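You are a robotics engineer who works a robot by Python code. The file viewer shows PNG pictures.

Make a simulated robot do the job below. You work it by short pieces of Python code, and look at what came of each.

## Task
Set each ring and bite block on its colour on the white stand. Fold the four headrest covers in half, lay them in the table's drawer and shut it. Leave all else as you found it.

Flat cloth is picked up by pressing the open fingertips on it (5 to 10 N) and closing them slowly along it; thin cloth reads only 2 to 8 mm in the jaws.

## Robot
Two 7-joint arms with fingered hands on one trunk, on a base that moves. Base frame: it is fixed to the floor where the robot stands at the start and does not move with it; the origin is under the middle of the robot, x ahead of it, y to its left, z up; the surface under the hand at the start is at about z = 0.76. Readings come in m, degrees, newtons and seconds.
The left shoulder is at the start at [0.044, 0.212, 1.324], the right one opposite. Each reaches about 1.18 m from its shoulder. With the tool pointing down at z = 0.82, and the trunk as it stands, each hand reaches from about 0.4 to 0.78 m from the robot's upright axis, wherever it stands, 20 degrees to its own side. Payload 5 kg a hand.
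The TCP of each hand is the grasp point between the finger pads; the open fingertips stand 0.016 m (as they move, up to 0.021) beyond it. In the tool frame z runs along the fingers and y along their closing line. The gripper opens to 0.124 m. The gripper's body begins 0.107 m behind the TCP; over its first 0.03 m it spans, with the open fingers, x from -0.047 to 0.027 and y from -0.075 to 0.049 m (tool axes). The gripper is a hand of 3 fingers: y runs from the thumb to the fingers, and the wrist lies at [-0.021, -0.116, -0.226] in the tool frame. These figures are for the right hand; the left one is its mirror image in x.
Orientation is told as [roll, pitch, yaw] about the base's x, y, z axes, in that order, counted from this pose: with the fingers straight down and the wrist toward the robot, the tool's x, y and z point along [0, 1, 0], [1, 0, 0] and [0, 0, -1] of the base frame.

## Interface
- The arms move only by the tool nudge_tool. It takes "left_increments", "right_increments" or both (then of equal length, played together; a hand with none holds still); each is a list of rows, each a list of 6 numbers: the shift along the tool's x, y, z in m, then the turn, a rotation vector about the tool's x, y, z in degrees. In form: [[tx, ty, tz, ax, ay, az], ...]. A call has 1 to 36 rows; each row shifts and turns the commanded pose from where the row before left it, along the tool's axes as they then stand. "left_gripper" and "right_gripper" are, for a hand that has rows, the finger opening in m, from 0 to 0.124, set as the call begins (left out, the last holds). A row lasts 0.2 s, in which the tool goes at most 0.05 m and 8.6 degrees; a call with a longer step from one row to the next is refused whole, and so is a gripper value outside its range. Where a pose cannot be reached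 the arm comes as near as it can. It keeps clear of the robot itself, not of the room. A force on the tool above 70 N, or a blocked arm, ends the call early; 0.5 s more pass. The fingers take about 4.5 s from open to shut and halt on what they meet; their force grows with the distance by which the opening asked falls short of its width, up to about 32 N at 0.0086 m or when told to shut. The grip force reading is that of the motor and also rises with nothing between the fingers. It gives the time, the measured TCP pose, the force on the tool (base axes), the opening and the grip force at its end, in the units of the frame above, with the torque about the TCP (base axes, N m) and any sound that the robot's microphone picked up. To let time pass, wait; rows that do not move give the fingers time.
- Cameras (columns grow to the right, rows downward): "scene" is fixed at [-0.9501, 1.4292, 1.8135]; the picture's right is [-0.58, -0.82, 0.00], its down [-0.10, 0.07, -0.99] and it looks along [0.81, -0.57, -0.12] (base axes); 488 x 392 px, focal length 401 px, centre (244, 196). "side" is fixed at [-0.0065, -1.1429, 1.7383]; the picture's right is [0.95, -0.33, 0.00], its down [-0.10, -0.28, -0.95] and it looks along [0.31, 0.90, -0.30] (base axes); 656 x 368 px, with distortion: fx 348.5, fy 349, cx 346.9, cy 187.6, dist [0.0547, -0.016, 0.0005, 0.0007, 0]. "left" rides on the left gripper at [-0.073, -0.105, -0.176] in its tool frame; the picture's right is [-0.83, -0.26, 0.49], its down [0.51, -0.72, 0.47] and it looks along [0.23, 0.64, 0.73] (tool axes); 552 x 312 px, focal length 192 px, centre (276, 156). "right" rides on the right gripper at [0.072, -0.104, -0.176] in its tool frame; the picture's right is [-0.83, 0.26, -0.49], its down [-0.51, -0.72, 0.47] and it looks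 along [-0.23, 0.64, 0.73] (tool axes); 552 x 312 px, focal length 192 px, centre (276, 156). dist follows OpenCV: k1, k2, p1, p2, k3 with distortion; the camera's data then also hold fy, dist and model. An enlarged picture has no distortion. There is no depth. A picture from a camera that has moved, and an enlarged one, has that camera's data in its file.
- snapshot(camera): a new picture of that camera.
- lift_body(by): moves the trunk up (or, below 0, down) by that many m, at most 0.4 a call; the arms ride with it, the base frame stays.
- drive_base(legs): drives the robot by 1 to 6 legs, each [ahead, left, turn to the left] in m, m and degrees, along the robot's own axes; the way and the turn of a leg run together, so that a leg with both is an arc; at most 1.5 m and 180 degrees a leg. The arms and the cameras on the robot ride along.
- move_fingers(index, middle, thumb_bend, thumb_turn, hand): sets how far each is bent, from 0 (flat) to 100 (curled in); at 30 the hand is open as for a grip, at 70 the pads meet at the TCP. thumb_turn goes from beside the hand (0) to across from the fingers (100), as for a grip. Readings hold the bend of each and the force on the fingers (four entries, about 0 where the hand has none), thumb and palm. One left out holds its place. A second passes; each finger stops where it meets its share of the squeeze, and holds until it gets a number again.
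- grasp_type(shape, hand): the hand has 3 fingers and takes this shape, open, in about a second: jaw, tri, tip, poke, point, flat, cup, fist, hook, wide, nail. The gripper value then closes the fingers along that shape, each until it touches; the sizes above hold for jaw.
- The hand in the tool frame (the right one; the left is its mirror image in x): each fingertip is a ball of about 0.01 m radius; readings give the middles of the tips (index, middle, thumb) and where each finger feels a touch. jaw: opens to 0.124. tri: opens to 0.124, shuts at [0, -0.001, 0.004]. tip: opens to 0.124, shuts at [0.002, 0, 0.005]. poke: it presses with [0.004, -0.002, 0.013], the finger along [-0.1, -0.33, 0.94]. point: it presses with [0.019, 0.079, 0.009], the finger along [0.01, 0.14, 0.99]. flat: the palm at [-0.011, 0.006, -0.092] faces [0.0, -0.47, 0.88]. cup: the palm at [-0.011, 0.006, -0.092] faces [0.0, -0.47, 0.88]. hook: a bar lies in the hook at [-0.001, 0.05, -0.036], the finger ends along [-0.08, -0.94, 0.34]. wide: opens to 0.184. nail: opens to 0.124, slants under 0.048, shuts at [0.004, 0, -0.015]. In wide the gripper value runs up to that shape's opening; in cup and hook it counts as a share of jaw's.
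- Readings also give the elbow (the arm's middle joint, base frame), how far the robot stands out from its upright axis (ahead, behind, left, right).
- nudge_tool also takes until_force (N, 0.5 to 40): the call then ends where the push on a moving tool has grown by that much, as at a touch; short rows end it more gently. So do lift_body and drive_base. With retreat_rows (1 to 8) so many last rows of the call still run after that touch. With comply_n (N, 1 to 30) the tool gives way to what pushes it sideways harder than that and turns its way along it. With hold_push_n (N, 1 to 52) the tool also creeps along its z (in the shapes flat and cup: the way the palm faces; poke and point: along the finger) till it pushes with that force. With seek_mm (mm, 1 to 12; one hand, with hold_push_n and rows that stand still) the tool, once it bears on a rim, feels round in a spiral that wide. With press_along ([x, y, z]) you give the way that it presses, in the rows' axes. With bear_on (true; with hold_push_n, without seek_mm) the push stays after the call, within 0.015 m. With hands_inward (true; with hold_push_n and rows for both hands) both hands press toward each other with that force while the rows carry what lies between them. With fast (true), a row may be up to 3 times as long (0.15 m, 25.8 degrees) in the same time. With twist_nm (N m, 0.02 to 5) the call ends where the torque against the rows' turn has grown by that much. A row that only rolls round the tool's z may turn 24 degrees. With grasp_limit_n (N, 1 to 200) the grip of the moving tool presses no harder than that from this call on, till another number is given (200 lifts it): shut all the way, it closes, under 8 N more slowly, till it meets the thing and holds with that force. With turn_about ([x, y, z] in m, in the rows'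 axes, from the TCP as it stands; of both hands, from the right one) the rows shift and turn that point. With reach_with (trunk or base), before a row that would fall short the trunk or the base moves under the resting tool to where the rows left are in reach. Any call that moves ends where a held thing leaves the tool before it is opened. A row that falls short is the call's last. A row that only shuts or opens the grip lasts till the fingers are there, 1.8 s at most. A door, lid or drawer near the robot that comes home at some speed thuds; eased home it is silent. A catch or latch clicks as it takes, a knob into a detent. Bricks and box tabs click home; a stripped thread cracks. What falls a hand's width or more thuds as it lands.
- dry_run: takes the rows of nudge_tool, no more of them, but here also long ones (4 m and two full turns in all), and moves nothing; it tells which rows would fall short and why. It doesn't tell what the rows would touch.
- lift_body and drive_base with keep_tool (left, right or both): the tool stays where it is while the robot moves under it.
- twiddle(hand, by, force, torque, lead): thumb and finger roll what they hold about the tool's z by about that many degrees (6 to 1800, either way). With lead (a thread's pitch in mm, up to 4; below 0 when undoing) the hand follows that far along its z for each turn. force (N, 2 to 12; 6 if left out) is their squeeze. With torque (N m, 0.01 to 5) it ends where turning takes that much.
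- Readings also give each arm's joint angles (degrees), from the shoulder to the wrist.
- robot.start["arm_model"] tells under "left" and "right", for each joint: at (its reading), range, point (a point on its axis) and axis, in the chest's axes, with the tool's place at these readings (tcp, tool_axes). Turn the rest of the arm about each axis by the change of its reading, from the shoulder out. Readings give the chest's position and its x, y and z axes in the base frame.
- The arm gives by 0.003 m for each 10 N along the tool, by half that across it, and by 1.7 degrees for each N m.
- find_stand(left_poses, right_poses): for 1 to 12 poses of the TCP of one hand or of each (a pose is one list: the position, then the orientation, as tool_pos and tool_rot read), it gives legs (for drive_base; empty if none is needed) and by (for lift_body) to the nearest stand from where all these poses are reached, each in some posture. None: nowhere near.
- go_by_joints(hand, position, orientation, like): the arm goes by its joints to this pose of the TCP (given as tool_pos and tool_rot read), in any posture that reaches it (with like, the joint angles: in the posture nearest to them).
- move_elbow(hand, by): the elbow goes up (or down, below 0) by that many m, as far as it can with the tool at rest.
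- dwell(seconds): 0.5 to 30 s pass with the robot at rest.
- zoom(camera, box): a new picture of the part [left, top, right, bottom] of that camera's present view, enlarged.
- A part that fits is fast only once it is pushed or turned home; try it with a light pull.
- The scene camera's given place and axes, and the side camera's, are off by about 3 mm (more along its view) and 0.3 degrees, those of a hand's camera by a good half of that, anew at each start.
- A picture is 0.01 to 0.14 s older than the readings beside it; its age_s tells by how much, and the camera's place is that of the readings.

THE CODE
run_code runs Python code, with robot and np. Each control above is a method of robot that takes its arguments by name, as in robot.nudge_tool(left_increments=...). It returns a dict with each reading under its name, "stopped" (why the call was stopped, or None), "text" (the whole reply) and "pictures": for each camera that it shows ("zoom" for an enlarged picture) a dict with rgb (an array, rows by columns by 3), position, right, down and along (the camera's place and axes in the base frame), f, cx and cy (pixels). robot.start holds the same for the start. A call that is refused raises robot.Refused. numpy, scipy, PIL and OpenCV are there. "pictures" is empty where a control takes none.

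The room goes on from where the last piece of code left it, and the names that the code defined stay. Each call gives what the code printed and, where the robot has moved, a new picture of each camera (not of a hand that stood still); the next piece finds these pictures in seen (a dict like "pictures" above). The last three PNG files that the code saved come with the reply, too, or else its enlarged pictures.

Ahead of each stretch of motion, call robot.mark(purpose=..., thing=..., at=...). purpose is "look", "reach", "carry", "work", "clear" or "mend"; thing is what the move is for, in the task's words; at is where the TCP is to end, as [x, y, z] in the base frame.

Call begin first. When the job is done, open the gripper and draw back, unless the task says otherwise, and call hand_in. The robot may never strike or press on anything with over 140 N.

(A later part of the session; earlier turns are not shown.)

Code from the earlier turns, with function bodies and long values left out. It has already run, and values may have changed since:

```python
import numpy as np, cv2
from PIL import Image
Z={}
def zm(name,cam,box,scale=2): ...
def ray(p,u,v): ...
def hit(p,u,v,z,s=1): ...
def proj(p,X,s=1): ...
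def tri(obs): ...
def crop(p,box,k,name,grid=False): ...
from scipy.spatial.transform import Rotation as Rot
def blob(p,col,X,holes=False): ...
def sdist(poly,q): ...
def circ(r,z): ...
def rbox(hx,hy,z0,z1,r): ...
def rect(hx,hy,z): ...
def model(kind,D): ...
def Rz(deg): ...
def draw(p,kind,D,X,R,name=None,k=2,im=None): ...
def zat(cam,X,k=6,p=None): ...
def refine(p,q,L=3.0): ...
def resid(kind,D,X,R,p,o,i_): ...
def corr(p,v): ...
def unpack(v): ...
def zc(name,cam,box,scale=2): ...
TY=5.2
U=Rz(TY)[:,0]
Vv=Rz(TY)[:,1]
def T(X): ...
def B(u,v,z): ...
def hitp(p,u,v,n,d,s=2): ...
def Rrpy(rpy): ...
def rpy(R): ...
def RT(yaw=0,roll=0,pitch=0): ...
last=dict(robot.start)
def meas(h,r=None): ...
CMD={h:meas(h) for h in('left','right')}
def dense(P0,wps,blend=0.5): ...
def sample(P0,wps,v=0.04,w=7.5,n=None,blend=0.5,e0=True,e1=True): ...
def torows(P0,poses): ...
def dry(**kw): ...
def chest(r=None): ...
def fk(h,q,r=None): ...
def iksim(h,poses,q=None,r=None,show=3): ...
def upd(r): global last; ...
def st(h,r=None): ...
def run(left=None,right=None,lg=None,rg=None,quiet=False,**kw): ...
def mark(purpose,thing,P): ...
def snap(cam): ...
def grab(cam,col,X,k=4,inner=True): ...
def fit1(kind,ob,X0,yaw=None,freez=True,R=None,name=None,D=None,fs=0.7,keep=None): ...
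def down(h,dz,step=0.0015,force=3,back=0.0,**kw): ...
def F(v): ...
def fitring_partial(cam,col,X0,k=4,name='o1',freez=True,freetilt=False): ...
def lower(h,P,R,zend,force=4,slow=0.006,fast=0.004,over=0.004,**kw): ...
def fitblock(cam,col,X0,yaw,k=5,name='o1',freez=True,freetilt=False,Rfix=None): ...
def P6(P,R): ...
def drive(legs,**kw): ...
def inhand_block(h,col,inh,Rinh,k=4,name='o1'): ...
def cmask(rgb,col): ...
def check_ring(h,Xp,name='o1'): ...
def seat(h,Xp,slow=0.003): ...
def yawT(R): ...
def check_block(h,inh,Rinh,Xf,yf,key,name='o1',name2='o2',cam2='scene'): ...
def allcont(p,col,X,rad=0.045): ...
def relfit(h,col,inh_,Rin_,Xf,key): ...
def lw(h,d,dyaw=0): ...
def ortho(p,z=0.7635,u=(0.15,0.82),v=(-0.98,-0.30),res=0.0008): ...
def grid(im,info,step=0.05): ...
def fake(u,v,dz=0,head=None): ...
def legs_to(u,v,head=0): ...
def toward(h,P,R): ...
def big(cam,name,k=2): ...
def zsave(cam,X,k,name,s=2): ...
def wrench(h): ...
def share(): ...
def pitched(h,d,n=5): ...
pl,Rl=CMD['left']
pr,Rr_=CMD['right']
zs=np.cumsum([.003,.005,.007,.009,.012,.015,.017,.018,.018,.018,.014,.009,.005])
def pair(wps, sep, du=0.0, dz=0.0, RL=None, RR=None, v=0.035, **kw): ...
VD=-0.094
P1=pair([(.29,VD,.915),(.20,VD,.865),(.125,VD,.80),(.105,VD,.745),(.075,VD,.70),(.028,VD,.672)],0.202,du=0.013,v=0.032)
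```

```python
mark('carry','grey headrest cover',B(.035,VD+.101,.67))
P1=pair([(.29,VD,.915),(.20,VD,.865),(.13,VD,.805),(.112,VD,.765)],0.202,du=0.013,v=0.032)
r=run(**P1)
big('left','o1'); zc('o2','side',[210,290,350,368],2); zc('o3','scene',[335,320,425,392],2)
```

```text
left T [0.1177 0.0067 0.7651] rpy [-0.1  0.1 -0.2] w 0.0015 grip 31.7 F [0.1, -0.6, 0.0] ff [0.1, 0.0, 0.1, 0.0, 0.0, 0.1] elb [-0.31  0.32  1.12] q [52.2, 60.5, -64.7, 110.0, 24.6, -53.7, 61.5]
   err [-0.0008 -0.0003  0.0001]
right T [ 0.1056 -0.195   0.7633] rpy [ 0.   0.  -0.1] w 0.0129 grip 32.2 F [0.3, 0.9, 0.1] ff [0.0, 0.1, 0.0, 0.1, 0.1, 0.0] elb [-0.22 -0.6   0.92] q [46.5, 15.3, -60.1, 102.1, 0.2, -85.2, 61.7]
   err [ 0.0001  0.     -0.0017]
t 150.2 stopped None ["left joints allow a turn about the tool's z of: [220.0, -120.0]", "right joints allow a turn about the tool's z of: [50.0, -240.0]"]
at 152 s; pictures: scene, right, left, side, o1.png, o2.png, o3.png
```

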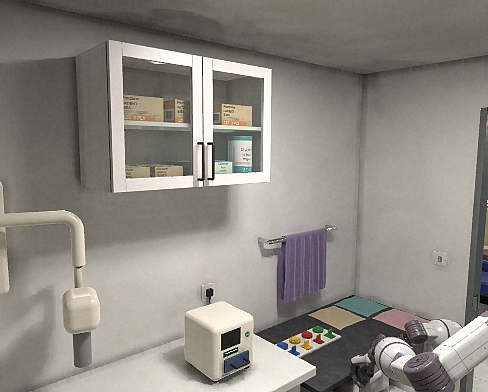

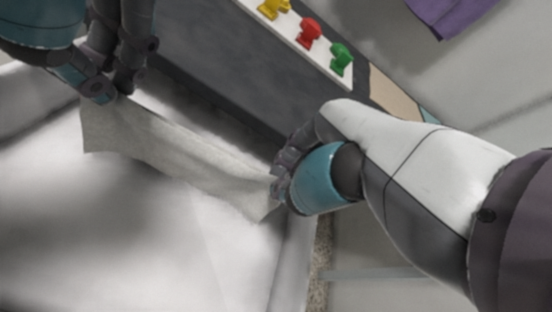

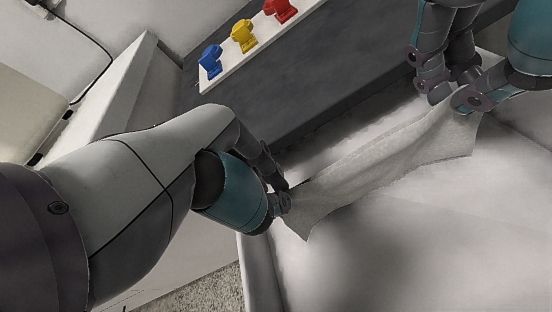

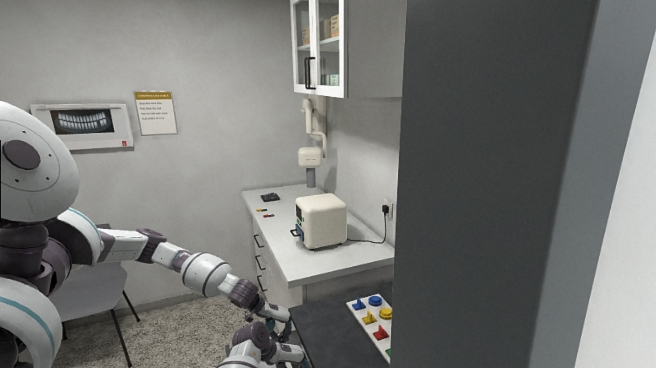

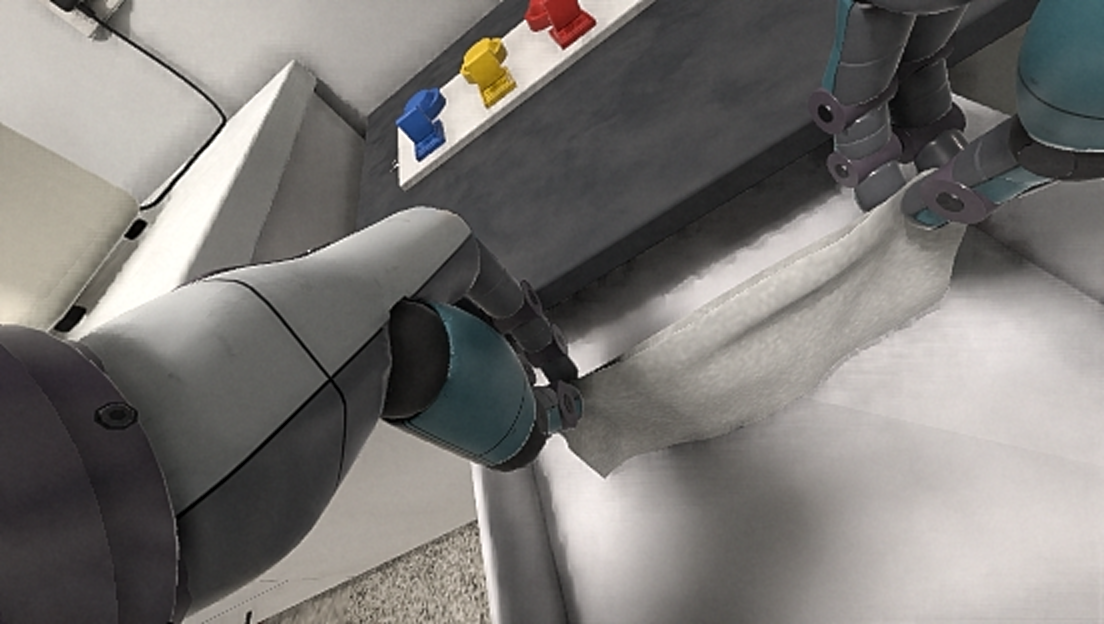

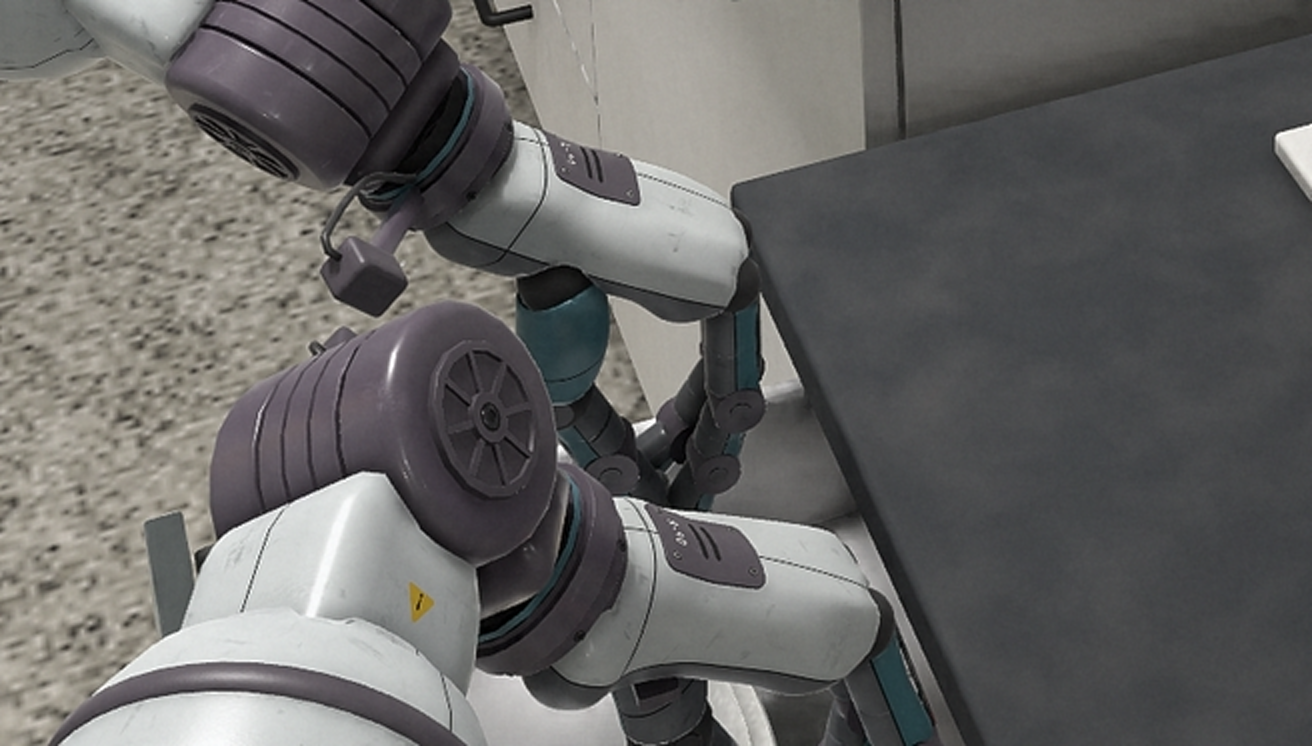

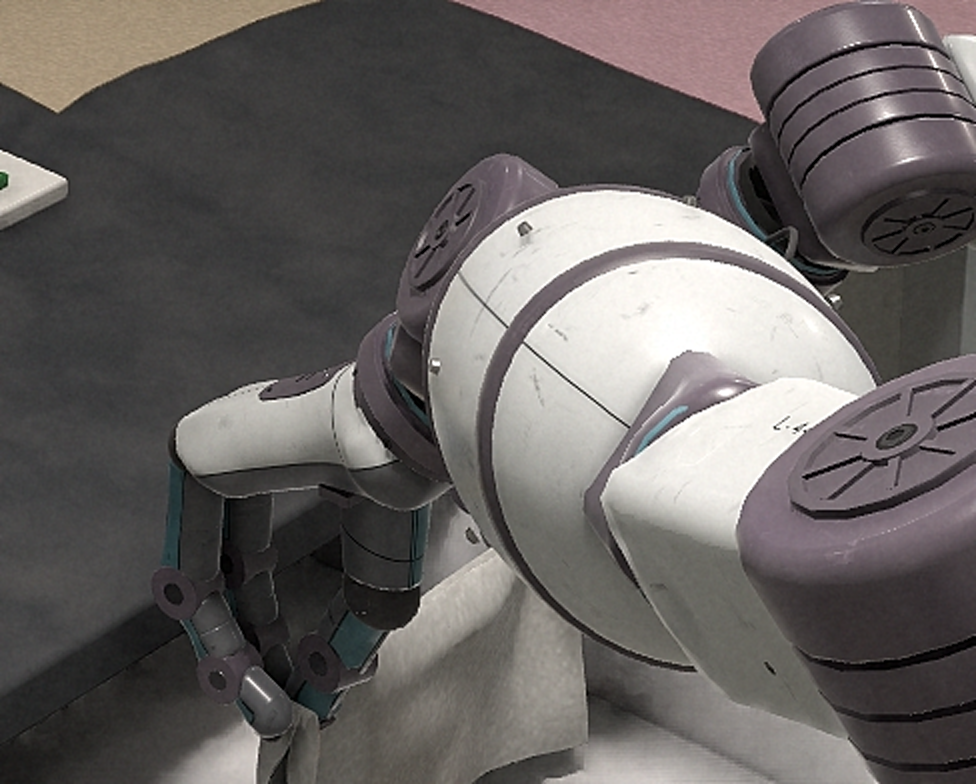

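```python
pl_,pr_=snap('left'),snap('right')
print('near-left corner',tri([(pl_,605,477,2),(pr_,85,152,1)])[0]@np.c_[U,Vv,[0,0,1]],tri([(pl_,605,477,2),(pr_,85,152,1)])[1])
print('near-right corner',tri([(pl_,946,303,2),(pr_,258,224,1)])[0]@np.c_[U,Vv,[0,0,1]],tri([(pl_,946,303,2),(pr_,258,224,1)])[1])
print('mid edge',T(hit(pl_,790,405,.643,2)))
sc=Z['o3']; print('far right?',T(hit(sc,583,745,.645,2)),T(hit(sc,585,768,.645,2)))
# hand outline from the scene picture, in the plane of the left hand
p,R=meas('left')
for n,q in dict(thumbIP=(420,605),thumbbase=(428,520),thumbDIP=(380,655),fingerPIP=(152,595),fingerMCP=(170,440)).items():
    X=hitp(sc,*q,Vv,T(p)[1]+(0.0 if 'thumb' in n else 0.02)); print(n,(T(X)-T(p)).round(3))
big('right','o1')
```

```text
near-left corner [0.1156 0.0523 0.5898] [0.0007, 0.0007]
near-right corner [ 0.1171 -0.2319  0.6232] [0.004, 0.004]
mid edge [ 0.0913 -0.1069  0.643 ]
far right? [ 0.1152 -0.2335  0.645 ] [ 0.1055 -0.2181  0.645 ]
thumbIP [-0.058  0.     0.066]
thumbbase [-0.06   0.     0.103]
thumbDIP [-0.042  0.     0.036]
fingerPIP [0.053 0.02  0.027]
fingerMCP [0.047 0.02  0.098]
at 153 s; pictures: o1.png
```

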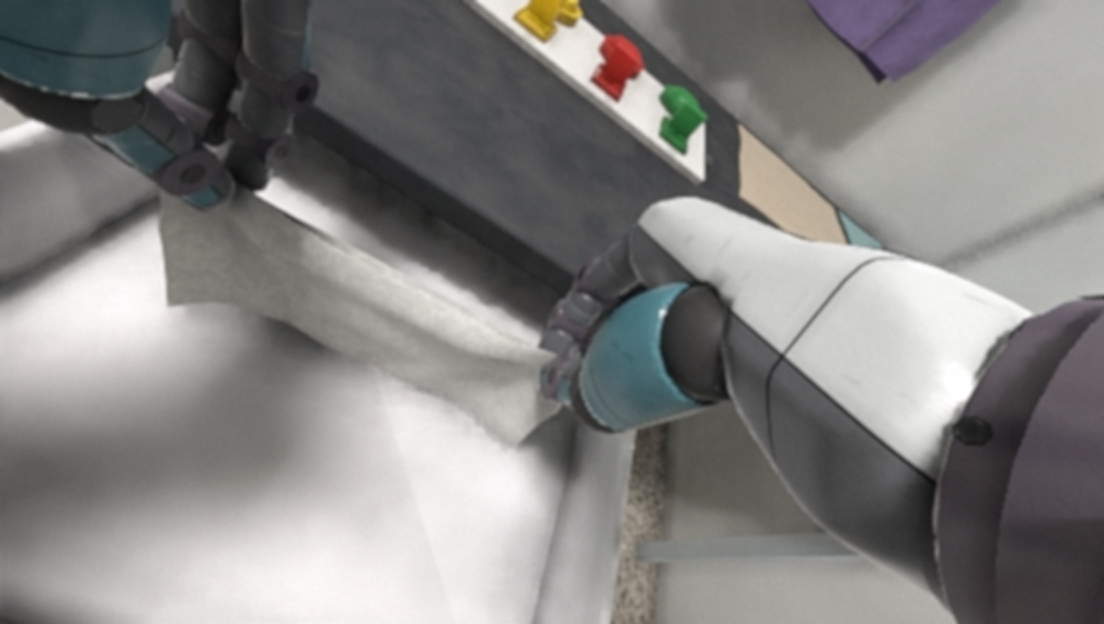

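```python
mark('mend','grey headrest cover',B(.161,VD+.101,.77))
r=run(**pair([(.125,VD,.792),(.158,VD,.792),(.158,VD,.77)],0.202,du=0.013,v=0.014))
mark('carry','grey headrest cover',B(.028,VD+.101,.668))
r=run(**pair([(.12,VD,.747),(.085,VD,.717),(.05,VD,.69),(.022,VD,.669)],0.202,du=0.013,v=0.016))
def dview(name,z=0.645,u=(-0.06,0.25),v=(-0.30,0.11)):
    ims=[]
    for h in('left','right'):
        im,info=ortho(snap(h),z=z,u=u,v=v,res=0.0007); ims.append(grid(im,info))
    Image.fromarray(np.hstack(ims)).save(name+'.png')
big('left','o1'); big('right','o2'); dview('o3')
```

```text
left T [0.1639 0.0069 0.7701] rpy [-0.1  0.2 -0.2] w 0.0015 grip 32.4 F [-0.1, -0.2, 0.0] ff [0.0, 0.0, 0.0, 0.0, 0.1, 0.0] elb [-0.28  0.3   1.11] q [55.3, 57.0, -63.7, 104.4, 28.4, -53.6, 56.7]
   err [-0.0006 -0.0001  0.0001]
right T [ 0.1524 -0.1944  0.768 ] rpy [ 0.   0.1 -0.1] w 0.0129 grip 32.2 F [0.4, 0.4, 0.3] ff [0.0, 0.0, 0.1, 0.1, 0.0, 0.2] elb [-0.2  -0.59  0.93] q [49.7, 13.7, -58.4, 96.6, 2.7, -82.6, 59.5]
   err [ 0.0009  0.0006 -0.002 ]
t 155.3 stopped None ["left joints allow a turn about the tool's z of: [210.0, -130.0]", "right joints allow a turn about the tool's z of: [50.0, -230.0]"]
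left T [0.0279 0.0074 0.6694] rpy [ 0.   0.1 -0.3] w 0.0015 grip 32.0 F [0.3, -0.1, 1.0] ff [0.1, 0.0, 0.1, 0.0, 0.1, 0.0] elb [-0.36  0.32  1.09] q [40.2, 61.1, -65.9, 110.5, 9.1, -48.4, 72.0]
   err [-0.0006  0.0004  0.0004]
right T [ 0.0158 -0.1936  0.6678] rpy [ 0.1  0.  -0.1] w 0.0125 grip 32.0 F [0.2, 0.7, 1.2] ff [0.1, 0.0, 0.0, 0.0, 0.0, 0.0] elb [-0.29 -0.62  0.89] q [37.5, 17.2, -65.3, 102.1, -9.1, -79.9, 68.4]
   err [ 0.0003  0.0014 -0.0012]
t 158.4 stopped None ["left joints allow a turn about the tool's z of: [40.0, -120.0]", "right joints allow a turn about the tool's z of: [50.0, -260.0]"]
at 158 s; pictures: scene, right, left, side, o1.png, o2.png, o3.png
```

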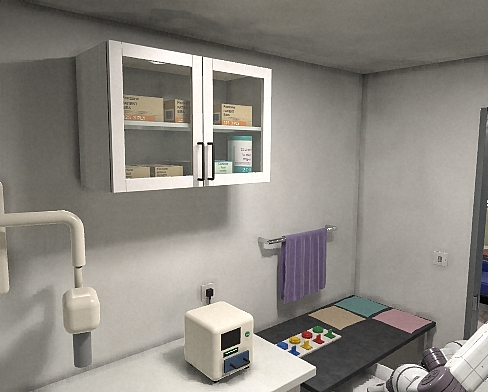

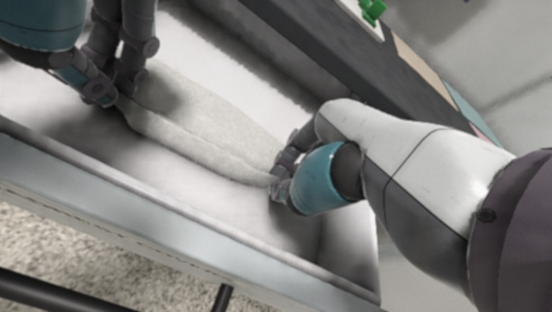

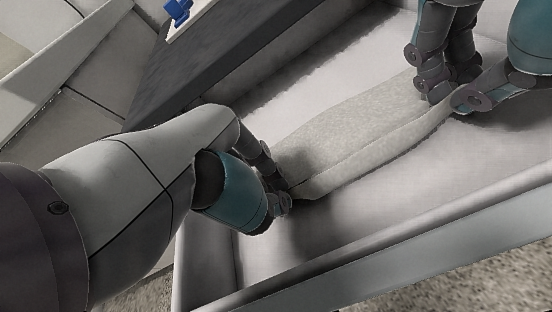

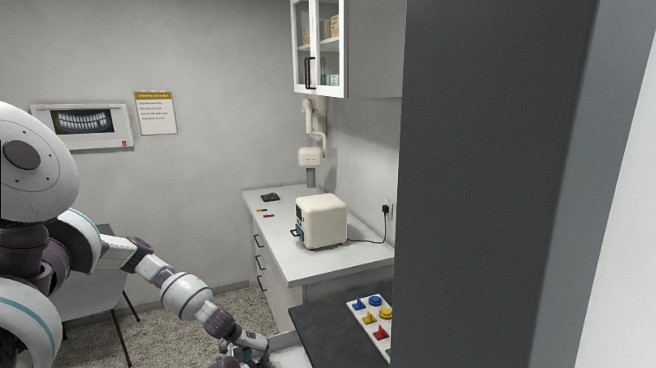

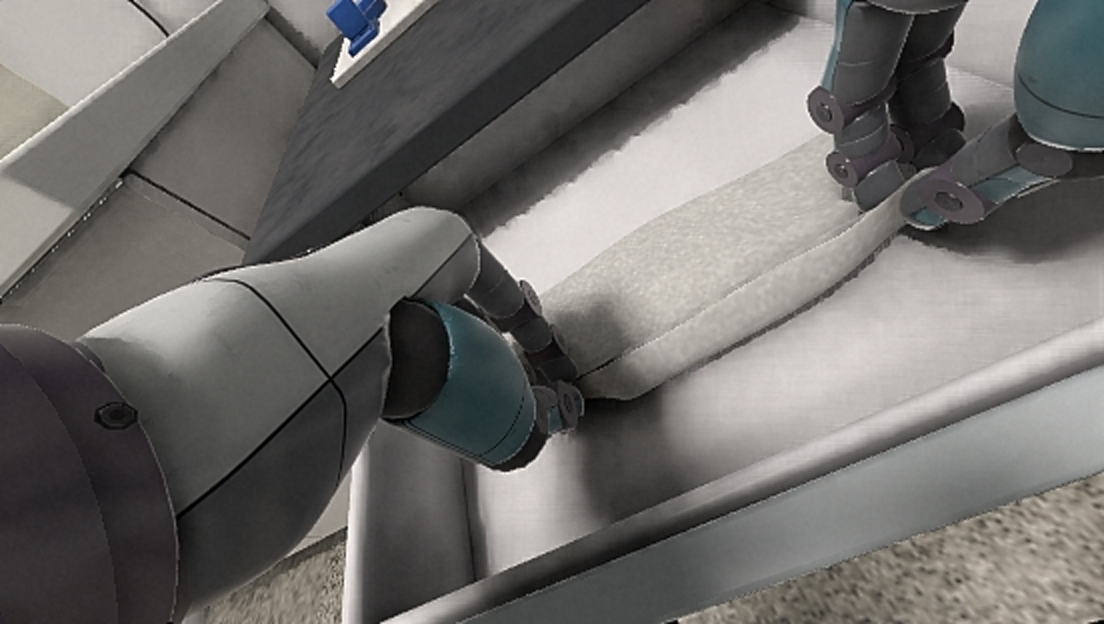

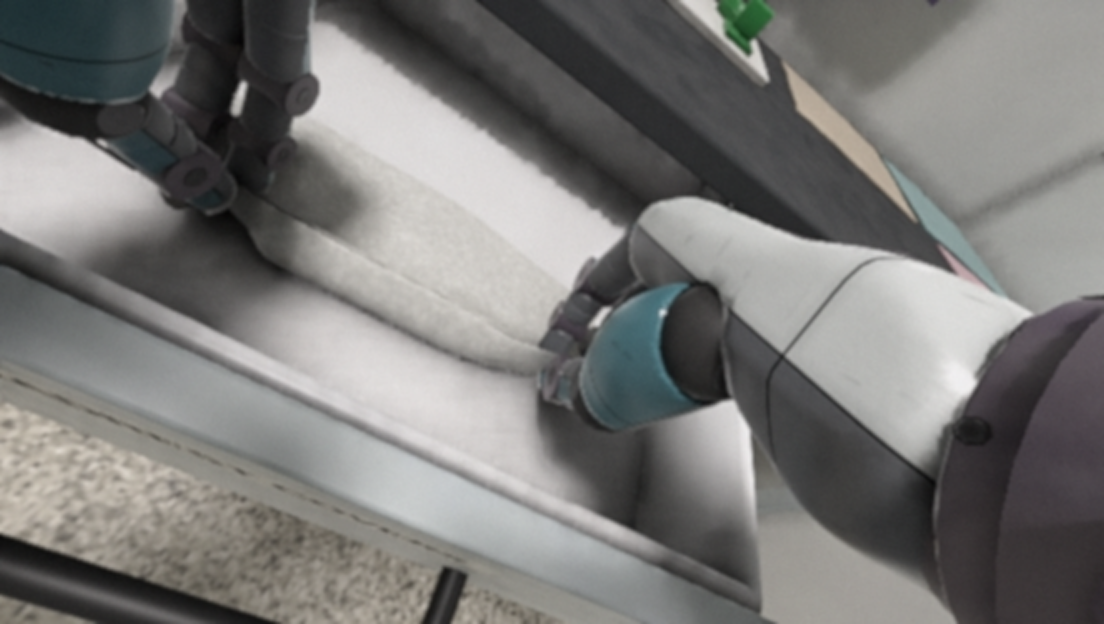

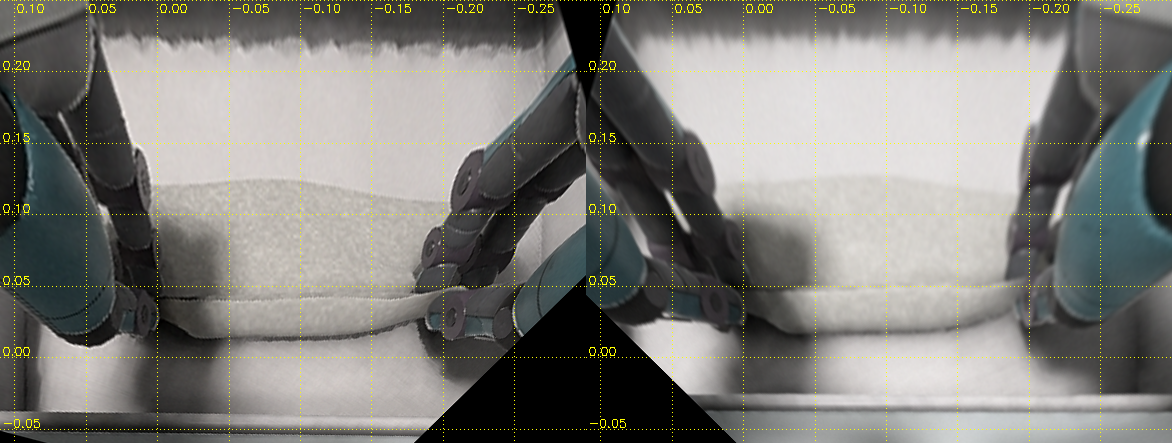

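```python
pl,Rl=CMD['left']; pr,Rr_=CMD['right']
mark('clear','grey headrest cover',pl+[0,0,.1])
ks=np.linspace(0.2,1,6)
r=run(left=[(pl+B(-.008*k,0,-.003*k),Rl) for k in ks],right=[(pr+B(.002*k,0,-.002*k),Rr_) for k in ks],lg=0.03,rg=0.03)
pl,Rl=CMD['left']; pr,Rr_=CMD['right']
r=run(left=sample(CMD['left'],[(pl+B(0.003,0,.05),Rl),(pl+B(.03,0,.15),Rl)],v=0.035),right=sample(CMD['right'],[(pr+B(0.003,0,.05),Rr_),(pr+B(.03,0,.15),Rr_)],v=0.035))
big('left','o1'); big('right','o2'); dview('o3')
```

```text
left T [0.0198 0.0067 0.6667] rpy [-0.   0.2 -0.3] w 0.0312 grip 0.0 F [0.0, 0.0, 0.3] ff [0.0, 0.0, 0.0, 0.0, 0.0, 0.0] elb [-0.36  0.32  1.09] q [39.2, 61.4, -65.8, 111.1, 8.1, -48.5, 72.7]
   err [-0.0007 -0.0003  0.0007]
right T [ 0.018  -0.1946  0.6648] rpy [ 0.   0.1 -0.1] w 0.0296 grip 0.0 F [0.0, 0.4, 0.3] ff [0.1, 0.0, 0.0, 0.1, 0.0, 0.0] elb [-0.29 -0.62  0.89] q [37.5, 17.1, -65.2, 101.6, -9.0, -79.5, 68.3]
   err [ 0.0005  0.0004 -0.0022]
t 160.0 stopped None ["left joints allow a turn about the tool's z of: [40.0, -120.0]", "right joints allow a turn about the tool's z of: [90.0, -260.0]"]
left T [0.0495 0.0066 0.8161] rpy [ 0.   0.2 -0.2] w 0.0312 grip 0.1 F [-0.2, 0.2, -0.1] ff [0.1, 0.0, 0.0, 0.0, 0.1, 0.1] elb [-0.35  0.35  1.16] q [49.2, 68.2, -62.6, 123.1, 23.7, -58.0, 66.0]
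   err [-0.001  -0.0004  0.0001]
right T [ 0.048  -0.1948  0.8152] rpy [ 0.   0.1 -0.1] w 0.0296 grip 0.0 F [0.1, 0.1, -0.1] ff [0.0, 0.0, 0.0, 0.0, 0.1, 0.0] elb [-0.23 -0.61  0.92] q [44.9, 16.1, -60.4, 113.3, -0.9, -94.7, 62.1]
   err [ 0.0005  0.0002 -0.0018]
t 161.9 stopped None ["left joints allow a turn about the tool's z of: [230.0, -110.0]", "right joints allow a turn about the tool's z of: [50.0, -260.0]"]
at 162 s; pictures: scene, right, left, side, o1.png, o2.png, o3.png
```

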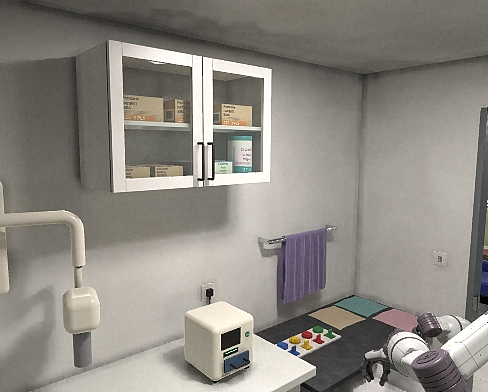

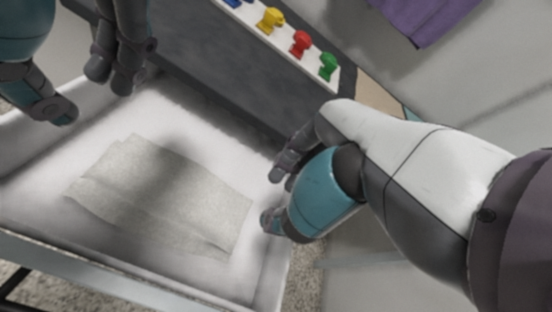

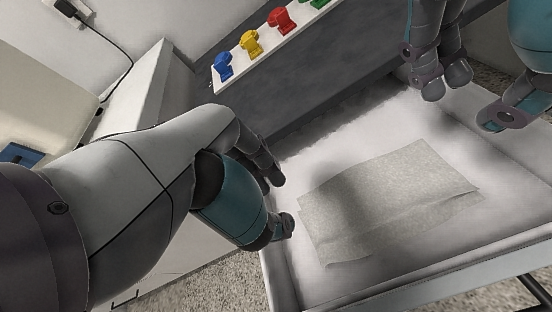

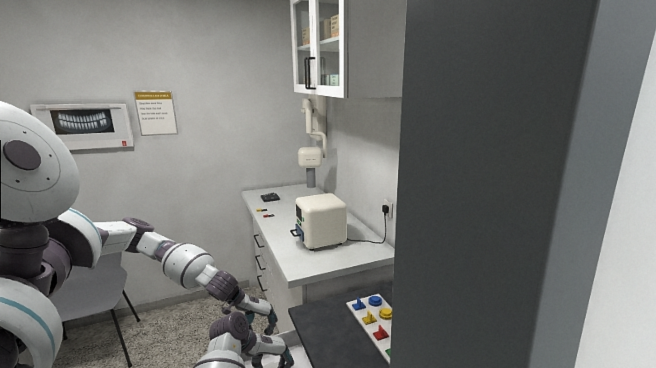

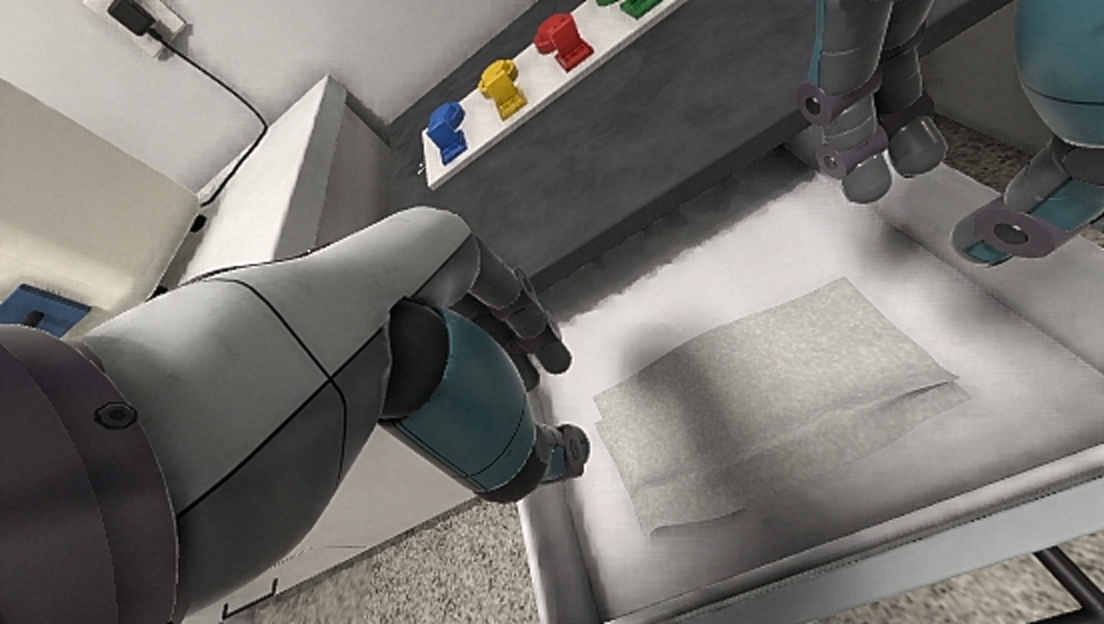

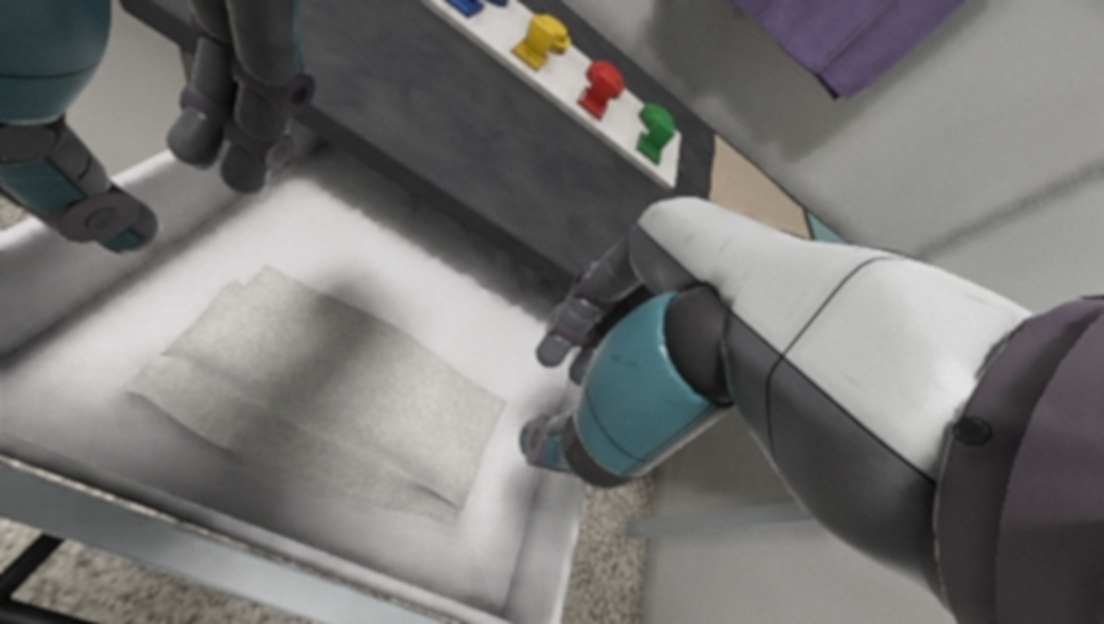

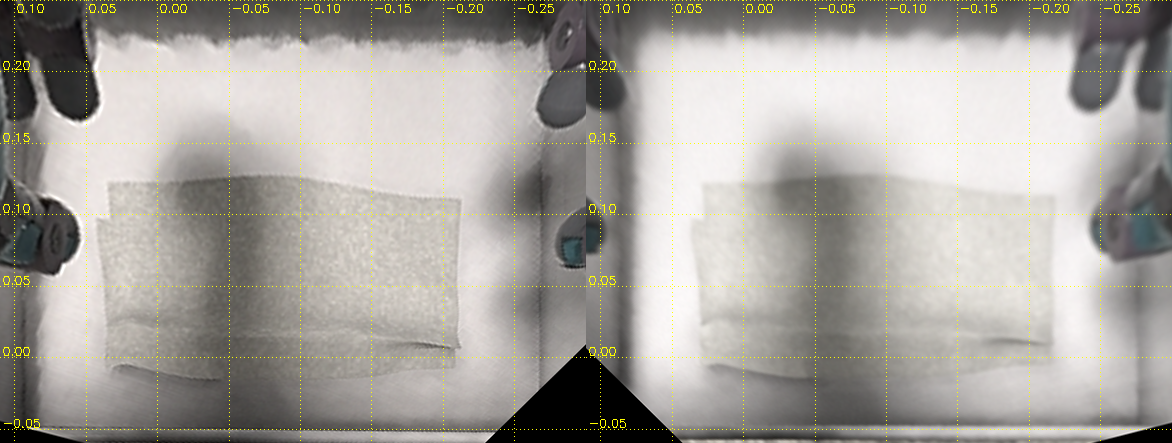

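```python
def enh(cam,X,k,name):
    pz=zat(cam,X,k,snap(cam)); g_=pz['rgb'].astype(float); lo,hi=np.percentile(g_,[3,99.5]); im=np.clip((g_-lo)/(hi-lo)*255,0,255).astype(np.uint8)
    Image.fromarray(cv2.resize(im,None,fx=2,fy=2,interpolation=cv2.INTER_CUBIC)).save(name+'.png'); return pz
e1=enh('left',B(.055,-.19,.645),3.6,'o1'); e2=enh('left',B(.055,.01,.645),3.6,'o2'); e3=enh('right',B(.055,-.19,.645),3.6,'o3')
```

```text
at 162 s; pictures: o1.png, o2.png, o3.png
```

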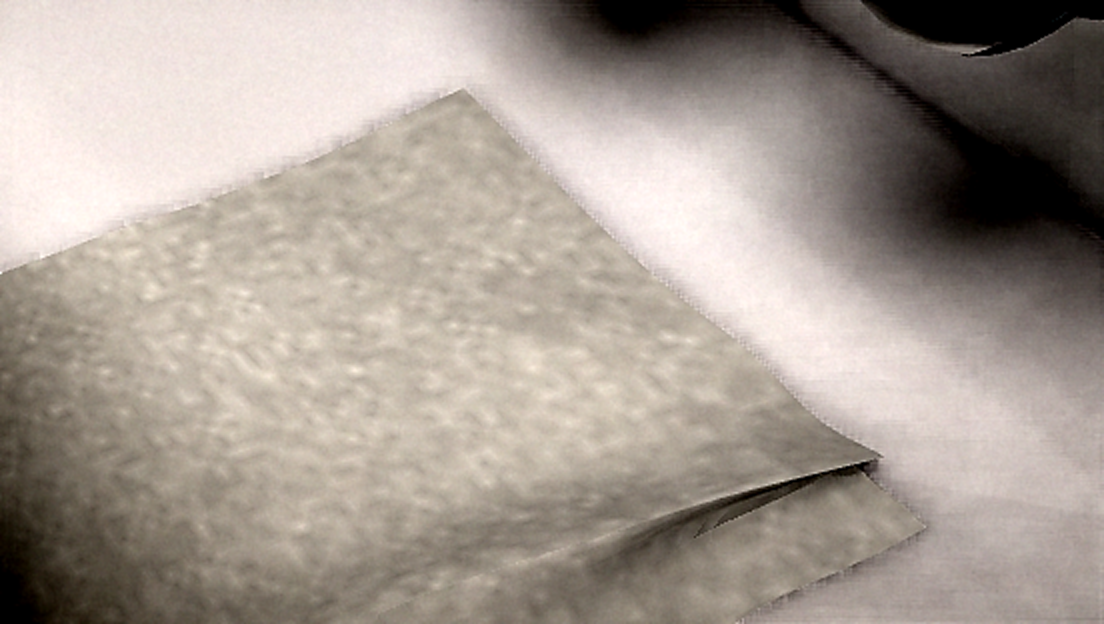

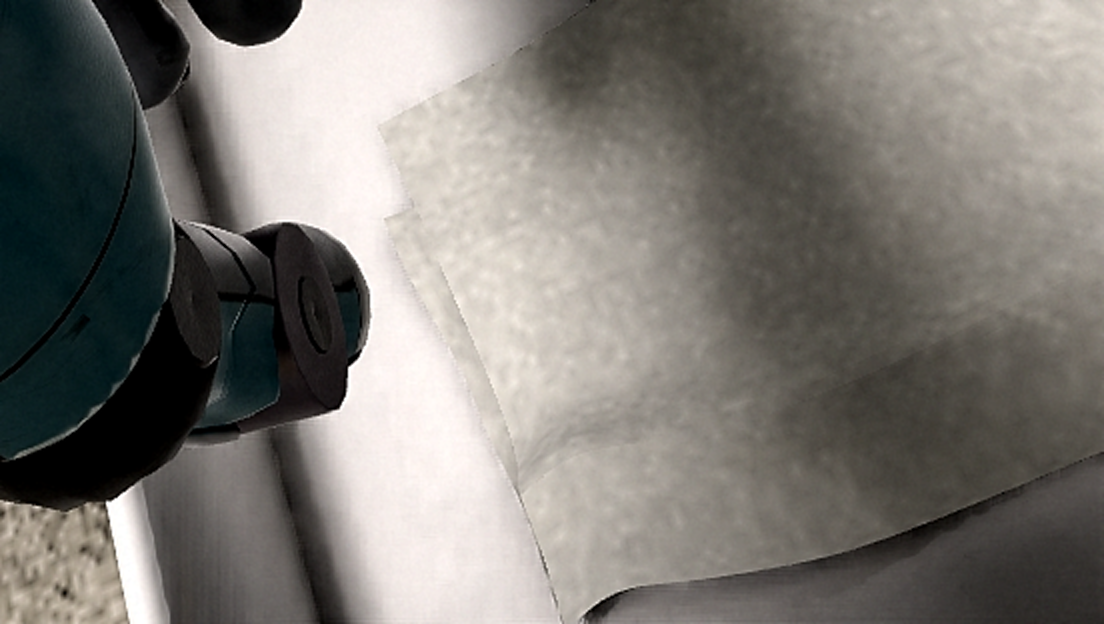

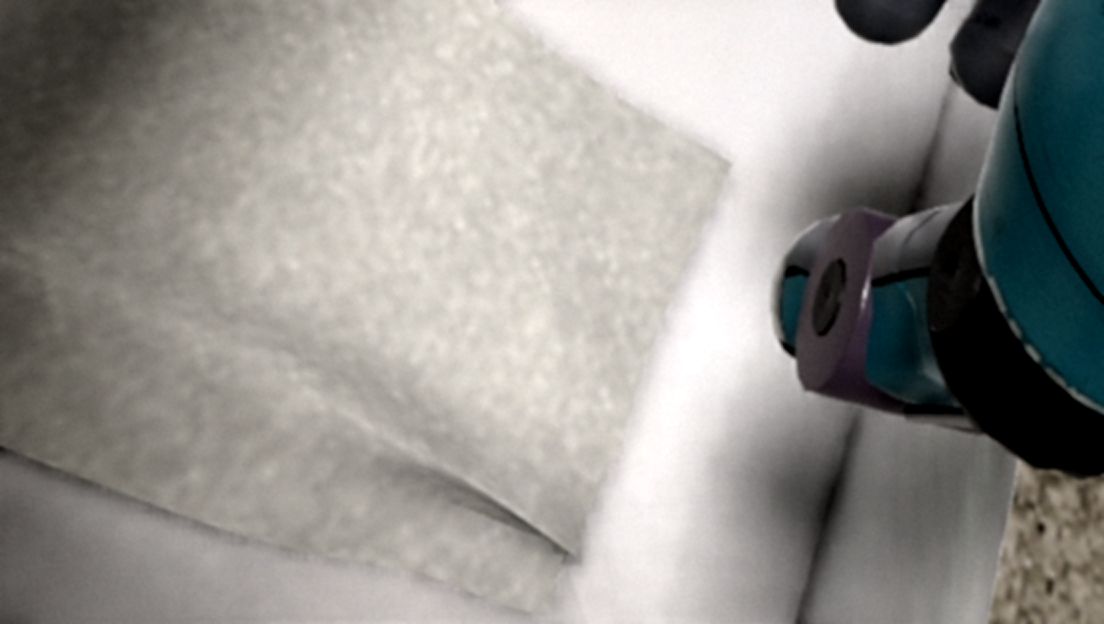

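```python
def clear_r(q,r=None):
    p,R,pts,axs=fk('right',q,r); e,w=T(pts[3]),T(pts[5]); s=T(pts[1]); out=[]
    S=[(s+(e-s)*t,0.065) for t in np.linspace(0,1,8)]+[(e+(w-e)*t,0.068 if 0.35<t<0.8 else 0.06) for t in np.linspace(0,1,12)]
    for c_,rad in S:
        du=max(0,0.02-c_[0]); dv=c_[1]+0.955
        out.append((np.hypot(du,dv) if dv>0 else du)-rad)
    return round(min(out),3)
def swivel(h,q,r,dz):
    q=np.array(q,float); P,Q,pts,_=fk(h,q,r); z0=pts[3][2]
    for it in range(200):
        p,R,pts,axs=fk(h,q,r)
        J=np.array([np.r_[np.cross(a_,p-x),a_*0.3] for a_,x in zip(axs,pts)]).T; nvec=np.linalg.svd(J)[2][-1]
        g_=(fk(h,q+nvec*0.1,r)[2][3][2]-pts[3][2])/0.1
        if abs(pts[3][2]-z0-dz)<0.002 or abs(g_)<2e-4: break
        q=q+nvec*np.sign(g_)*np.sign(z0+dz-pts[3][2]); q=iksim(h,[(P,Q)],q=q,r=r,show=0)
    return q
def trial(u,v,head,L,Rr,dz=0):
    r_,d=fake(u,v,head=head); x,y,hd=last['robot x, y, heading']; Q=Rz(head+TY-hd); o=np.array([x,y,0])
    for h,W in(('left',L),('right',Rr)):
        s0=(o+Q@(meas(h)[0]-o)+d,Q@meas(h)[1]); q=np.array(last[h+'_joint angles'],float)
        if h=='right' and dz: q=swivel(h,q,r_,dz)
        cl=[]
        for P in sample(s0,W,v=0.06):
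            q=iksim(h,[P],q=q,r=r_,show=0); cl.append(clear_r(q,r_))
        p,R,pts,_=fk(h,q,r_); print(h,'err',round(float(np.linalg.norm(p-W[-1][0])),3),'elb',T(pts[3]).round(2),'wr',T(pts[5]).round(2),q.round(0),min(cl) if h=='right' else '')
print('tan'); trial(-.27,-.45,0,[(B(.42,-.40,.87),RT()),(B(.643,-.408,.777),RT(-4.5))],[(B(.42,-.60,.87),RT()),(B(.63,-.607,.777),RT(-4.5))])
for v_,dz in((-.42,0),(-.45,0),(-.45,-.03)):
    print('pink',v_,dz); trial(-.38,v_,0,[(B(.355,-.675,.777),RT(-1))],[(B(.353,-.865,.777),RT(1))],dz)
for u_,v_,hd_,dz in((-.19,-.50,0,0),(-.2,-.48,-12,0),(-.2,-.48,-12,-.03),(-.16,-.52,-12,-.03)):
    print('teal',u_,v_,hd_,dz); trial(u_,v_,hd_,[(B(.643,-.68,.777),RT(-1))],[(B(.643,-.868,.777),RT(1))],dz)
```

```text
tan
left err 0.0 elb [ 0.17 -0.13  1.07] wr [ 0.53 -0.38  1.  ] [ 73.  17. -66.  61.  31. -54.  43.] 
right err 0.0 elb [ 0.11 -0.81  1.02] wr [ 0.51 -0.62  1.  ] [ 63.  21. -46.  67.  21. -61.  39.] -0.016
pink -0.42 0
left err 0.0 elb [ 0.03 -0.26  1.02] wr [ 0.24 -0.65  1.  ] [ 66.  -2. -71.  70.  11. -76.  68.] 
right err 0.0 elb [-0.18 -1.02  1.09] wr [ 0.24 -0.89  1.  ] [ 46.  57. -42.  89.  44. -47.  28.] -0.06
pink -0.45 0
left err 0.0 elb [ 0.03 -0.26  1.01] wr [ 0.24 -0.65  1.  ] [ 66.   1. -71.  74.  11. -76.  67.] 
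right err 0.0 elb [-0.17 -1.04  1.08] wr [ 0.24 -0.89  1.  ] [ 46.  55. -43.  91.  41. -49.  31.] -0.068
pink -0.45 -0.03
left err 0.0 elb [ 0.03 -0.26  1.01] wr [ 0.24 -0.65  1.  ] [ 66.   1. -71.  74.  11. -76.  67.] 
right err 0.0 elb [-0.19 -1.01  1.03] wr [ 0.24 -0.89  1.  ] [ 39.  49. -29.  91.  38. -54.  23.] -0.057
teal -0.19 -0.5 0 0
left err 0.0 elb [ 0.25 -0.32  1.05] wr [ 0.53 -0.66  1.  ] [ 71.   1. -69.  61.  17. -66.  60.] 
right err 0.0 elb [ 0.11 -1.02  1.05] wr [ 0.53 -0.89  1.  ] [ 56.  42. -44.  77.  40. -52.  25.] -0.068
teal -0.2 -0.48 -12 0
left err 0.0 elb [ 0.28 -0.29  1.04] wr [ 0.53 -0.66  1.  ] [ 70.  12. -65.  67.  17. -69.  65.] 
right err 0.0 elb [ 0.09 -0.96  1.05] wr [ 0.53 -0.89  1.  ] [ 66.  27. -50.  64.  41. -51.  14.] -0.065
teal -0.2 -0.48 -12 -0.03
left err 0.0 elb [ 0.28 -0.29  1.04] wr [ 0.53 -0.66  1.  ] [ 70.  12. -65.  67.  17. -69.  65.] 
right err 0.0 elb [ 0.09 -0.93  1.02] wr [ 0.53 -0.89  1.  ] [ 62.  24. -40.  64.  36. -54.   9.] -0.045
teal -0.16 -0.52 -12 -0.03
left err 0.0 elb [ 0.3  -0.28  1.03] wr [ 0.53 -0.66  1.  ] [ 66.  19. -65.  79.  17. -73.  67.] 
right err 0.0 elb [ 0.09 -0.98  1.  ] wr [ 0.53 -0.89  1.  ] [ 57.  26. -40.  75.  32. -58.  16.] -0.065
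at 162 s; pictures: none, as the robot has not moved
```

```python
def clear_r(q,r=None):
    p,R,pts,axs=fk('right',q,r); e,w=T(pts[3]),T(pts[5]); s=T(pts[1]); out=[]
    S=[(s+(e-s)*t,0.07) for t in np.linspace(0,1,8)]+[(e,0.085)]+[(e+(w-e)*t,0.068) for t in np.linspace(0,1,12)]
    for c_,rad in S:
        du=max(0,0.02-c_[0]); dv=c_[1]+0.955
        out.append((np.hypot(du,dv) if dv>0 else du)-rad)
    return round(min(out),3)
def minclear(ps):
    q=np.array(last['right_joint angles'],float); cl=[]
    for P in ps: q=iksim('right',[P],q=q,show=0); cl.append(clear_r(q))
    print('wall clearance',min(cl),'elbow',T(fk('right',q)[2][3]).round(2))
RS=RT(0,0,-0.35)
tg=B(.351,-.682,.781)
psr=sample(CMD['right'],[(B(.22,-.36,.85),RS),(tg+B(-.01,0.02,.05),RS),(tg,RS)],v=0.042)
psl=sample(CMD['left'],[(B(.15,-.08,.85),RT()),(B(.28,-.17,.84),RT())],n=len(psr))
minclear(psr); print(len(psr),dry(left=psl,right=psr)['text'].split('\n')[0])
```

```text
wall clearance 0.135 elbow [-0.2  -0.79  1.05]
17 every row is in reach
at 162 s; pictures: scene, side
```

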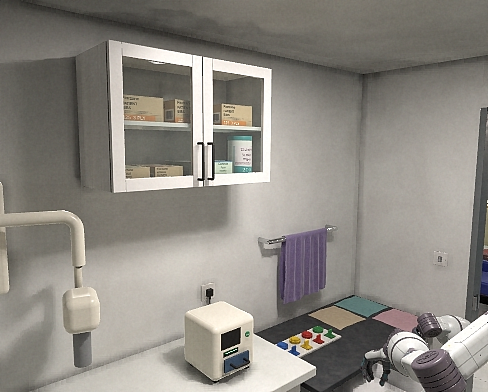

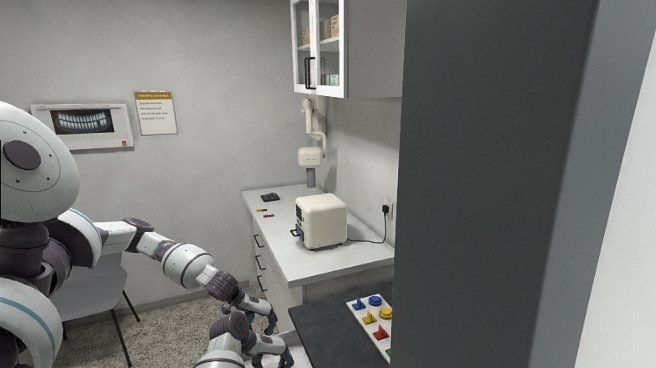

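```python
mark('reach','pink headrest cover',tg)
r=run(left=psl,right=psr,lg=0.07,rg=0.10)
W0={h:wrench(h) for h in CMD}
r=run(right=[CMD['right']]*5,hold_push_n=5)
def share(hs=('left','right')):
    out={}
    for h in hs:
        F_,t_=wrench(h); F_=F_-W0[h][0]; t_=t_-W0[h][1]
        Ft=T(F_); tt=T(t_); out[h]=(-tt[1]-0.015*Ft[0])/Ft[2]
        print(h,'F',Ft.round(1),'tau',tt.round(2),'centre of pressure u,v',round(out[h],4),round((tt[0]-0.015*Ft[1])/Ft[2],4),last[h+'_fingertips'])
    return out
share(['right']); big('left','o1'); big('right','o2')
```

```text
left T [ 0.2793 -0.17    0.8399] rpy [-0.2  0.2 -0. ] w 0.0673 grip 0.0 F [0.2, 0.6, 0.0] ff [0.0, 0.0, 0.1, 0.0, 0.0, 0.1] elb [-0.15  0.17  1.07] q [67.2, 35.0, -63.4, 93.2, 28.7, -68.7, 54.5]
   err [-0.0007 -0.     -0.0001]
right T [ 0.3499 -0.6832  0.7773] rpy [ 0.2  0.1 -0.1] w 0.1026 grip 0.0 F [-0.3, 0.2, 0.4] ff [0.0, 0.0, 0.0, 0.1, 0.1, 0.1] elb [-0.2  -0.79  1.04] q [56.7, 39.6, -39.4, 70.5, 40.2, -52.3, 19.1]
   err [-0.0011 -0.0012 -0.0037]
t 165.7 stopped None ["left joints allow a turn about the tool's z of: [200.0, -130.0]", "right joints allow a turn about the tool's z of: [120.0, -80.0]"]
right T [ 0.3505 -0.6829  0.7758] rpy [ 0.1 -0.1 -0.1] w 0.0969 grip 3.2 F [-0.6, 0.0, 5.2] ff [0.0, 0.0, 0.1, 0.0, 0.1, 0.1] elb [-0.2  -0.79  1.04] q [56.6, 39.4, -39.4, 70.3, 40.0, -51.8, 19.1]
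   err [-0.0005 -0.0009 -0.0052]
t 167.2 stopped None ["right joints allow a turn about the tool's z of: [120.0, -70.0]"]
right F [-0.3 -0.2  4.8] tau [-0.02 -0.04  0.01] centre of pressure u,v 0.0089 -0.0044 [[0.0086, 0.0527, 0.0062], [-0.0161, 0.0565, 0.0056], [0.0003, -0.0553, 0.0049]]
at 167 s; pictures: scene, right, left, side, o1.png, o2.png
```

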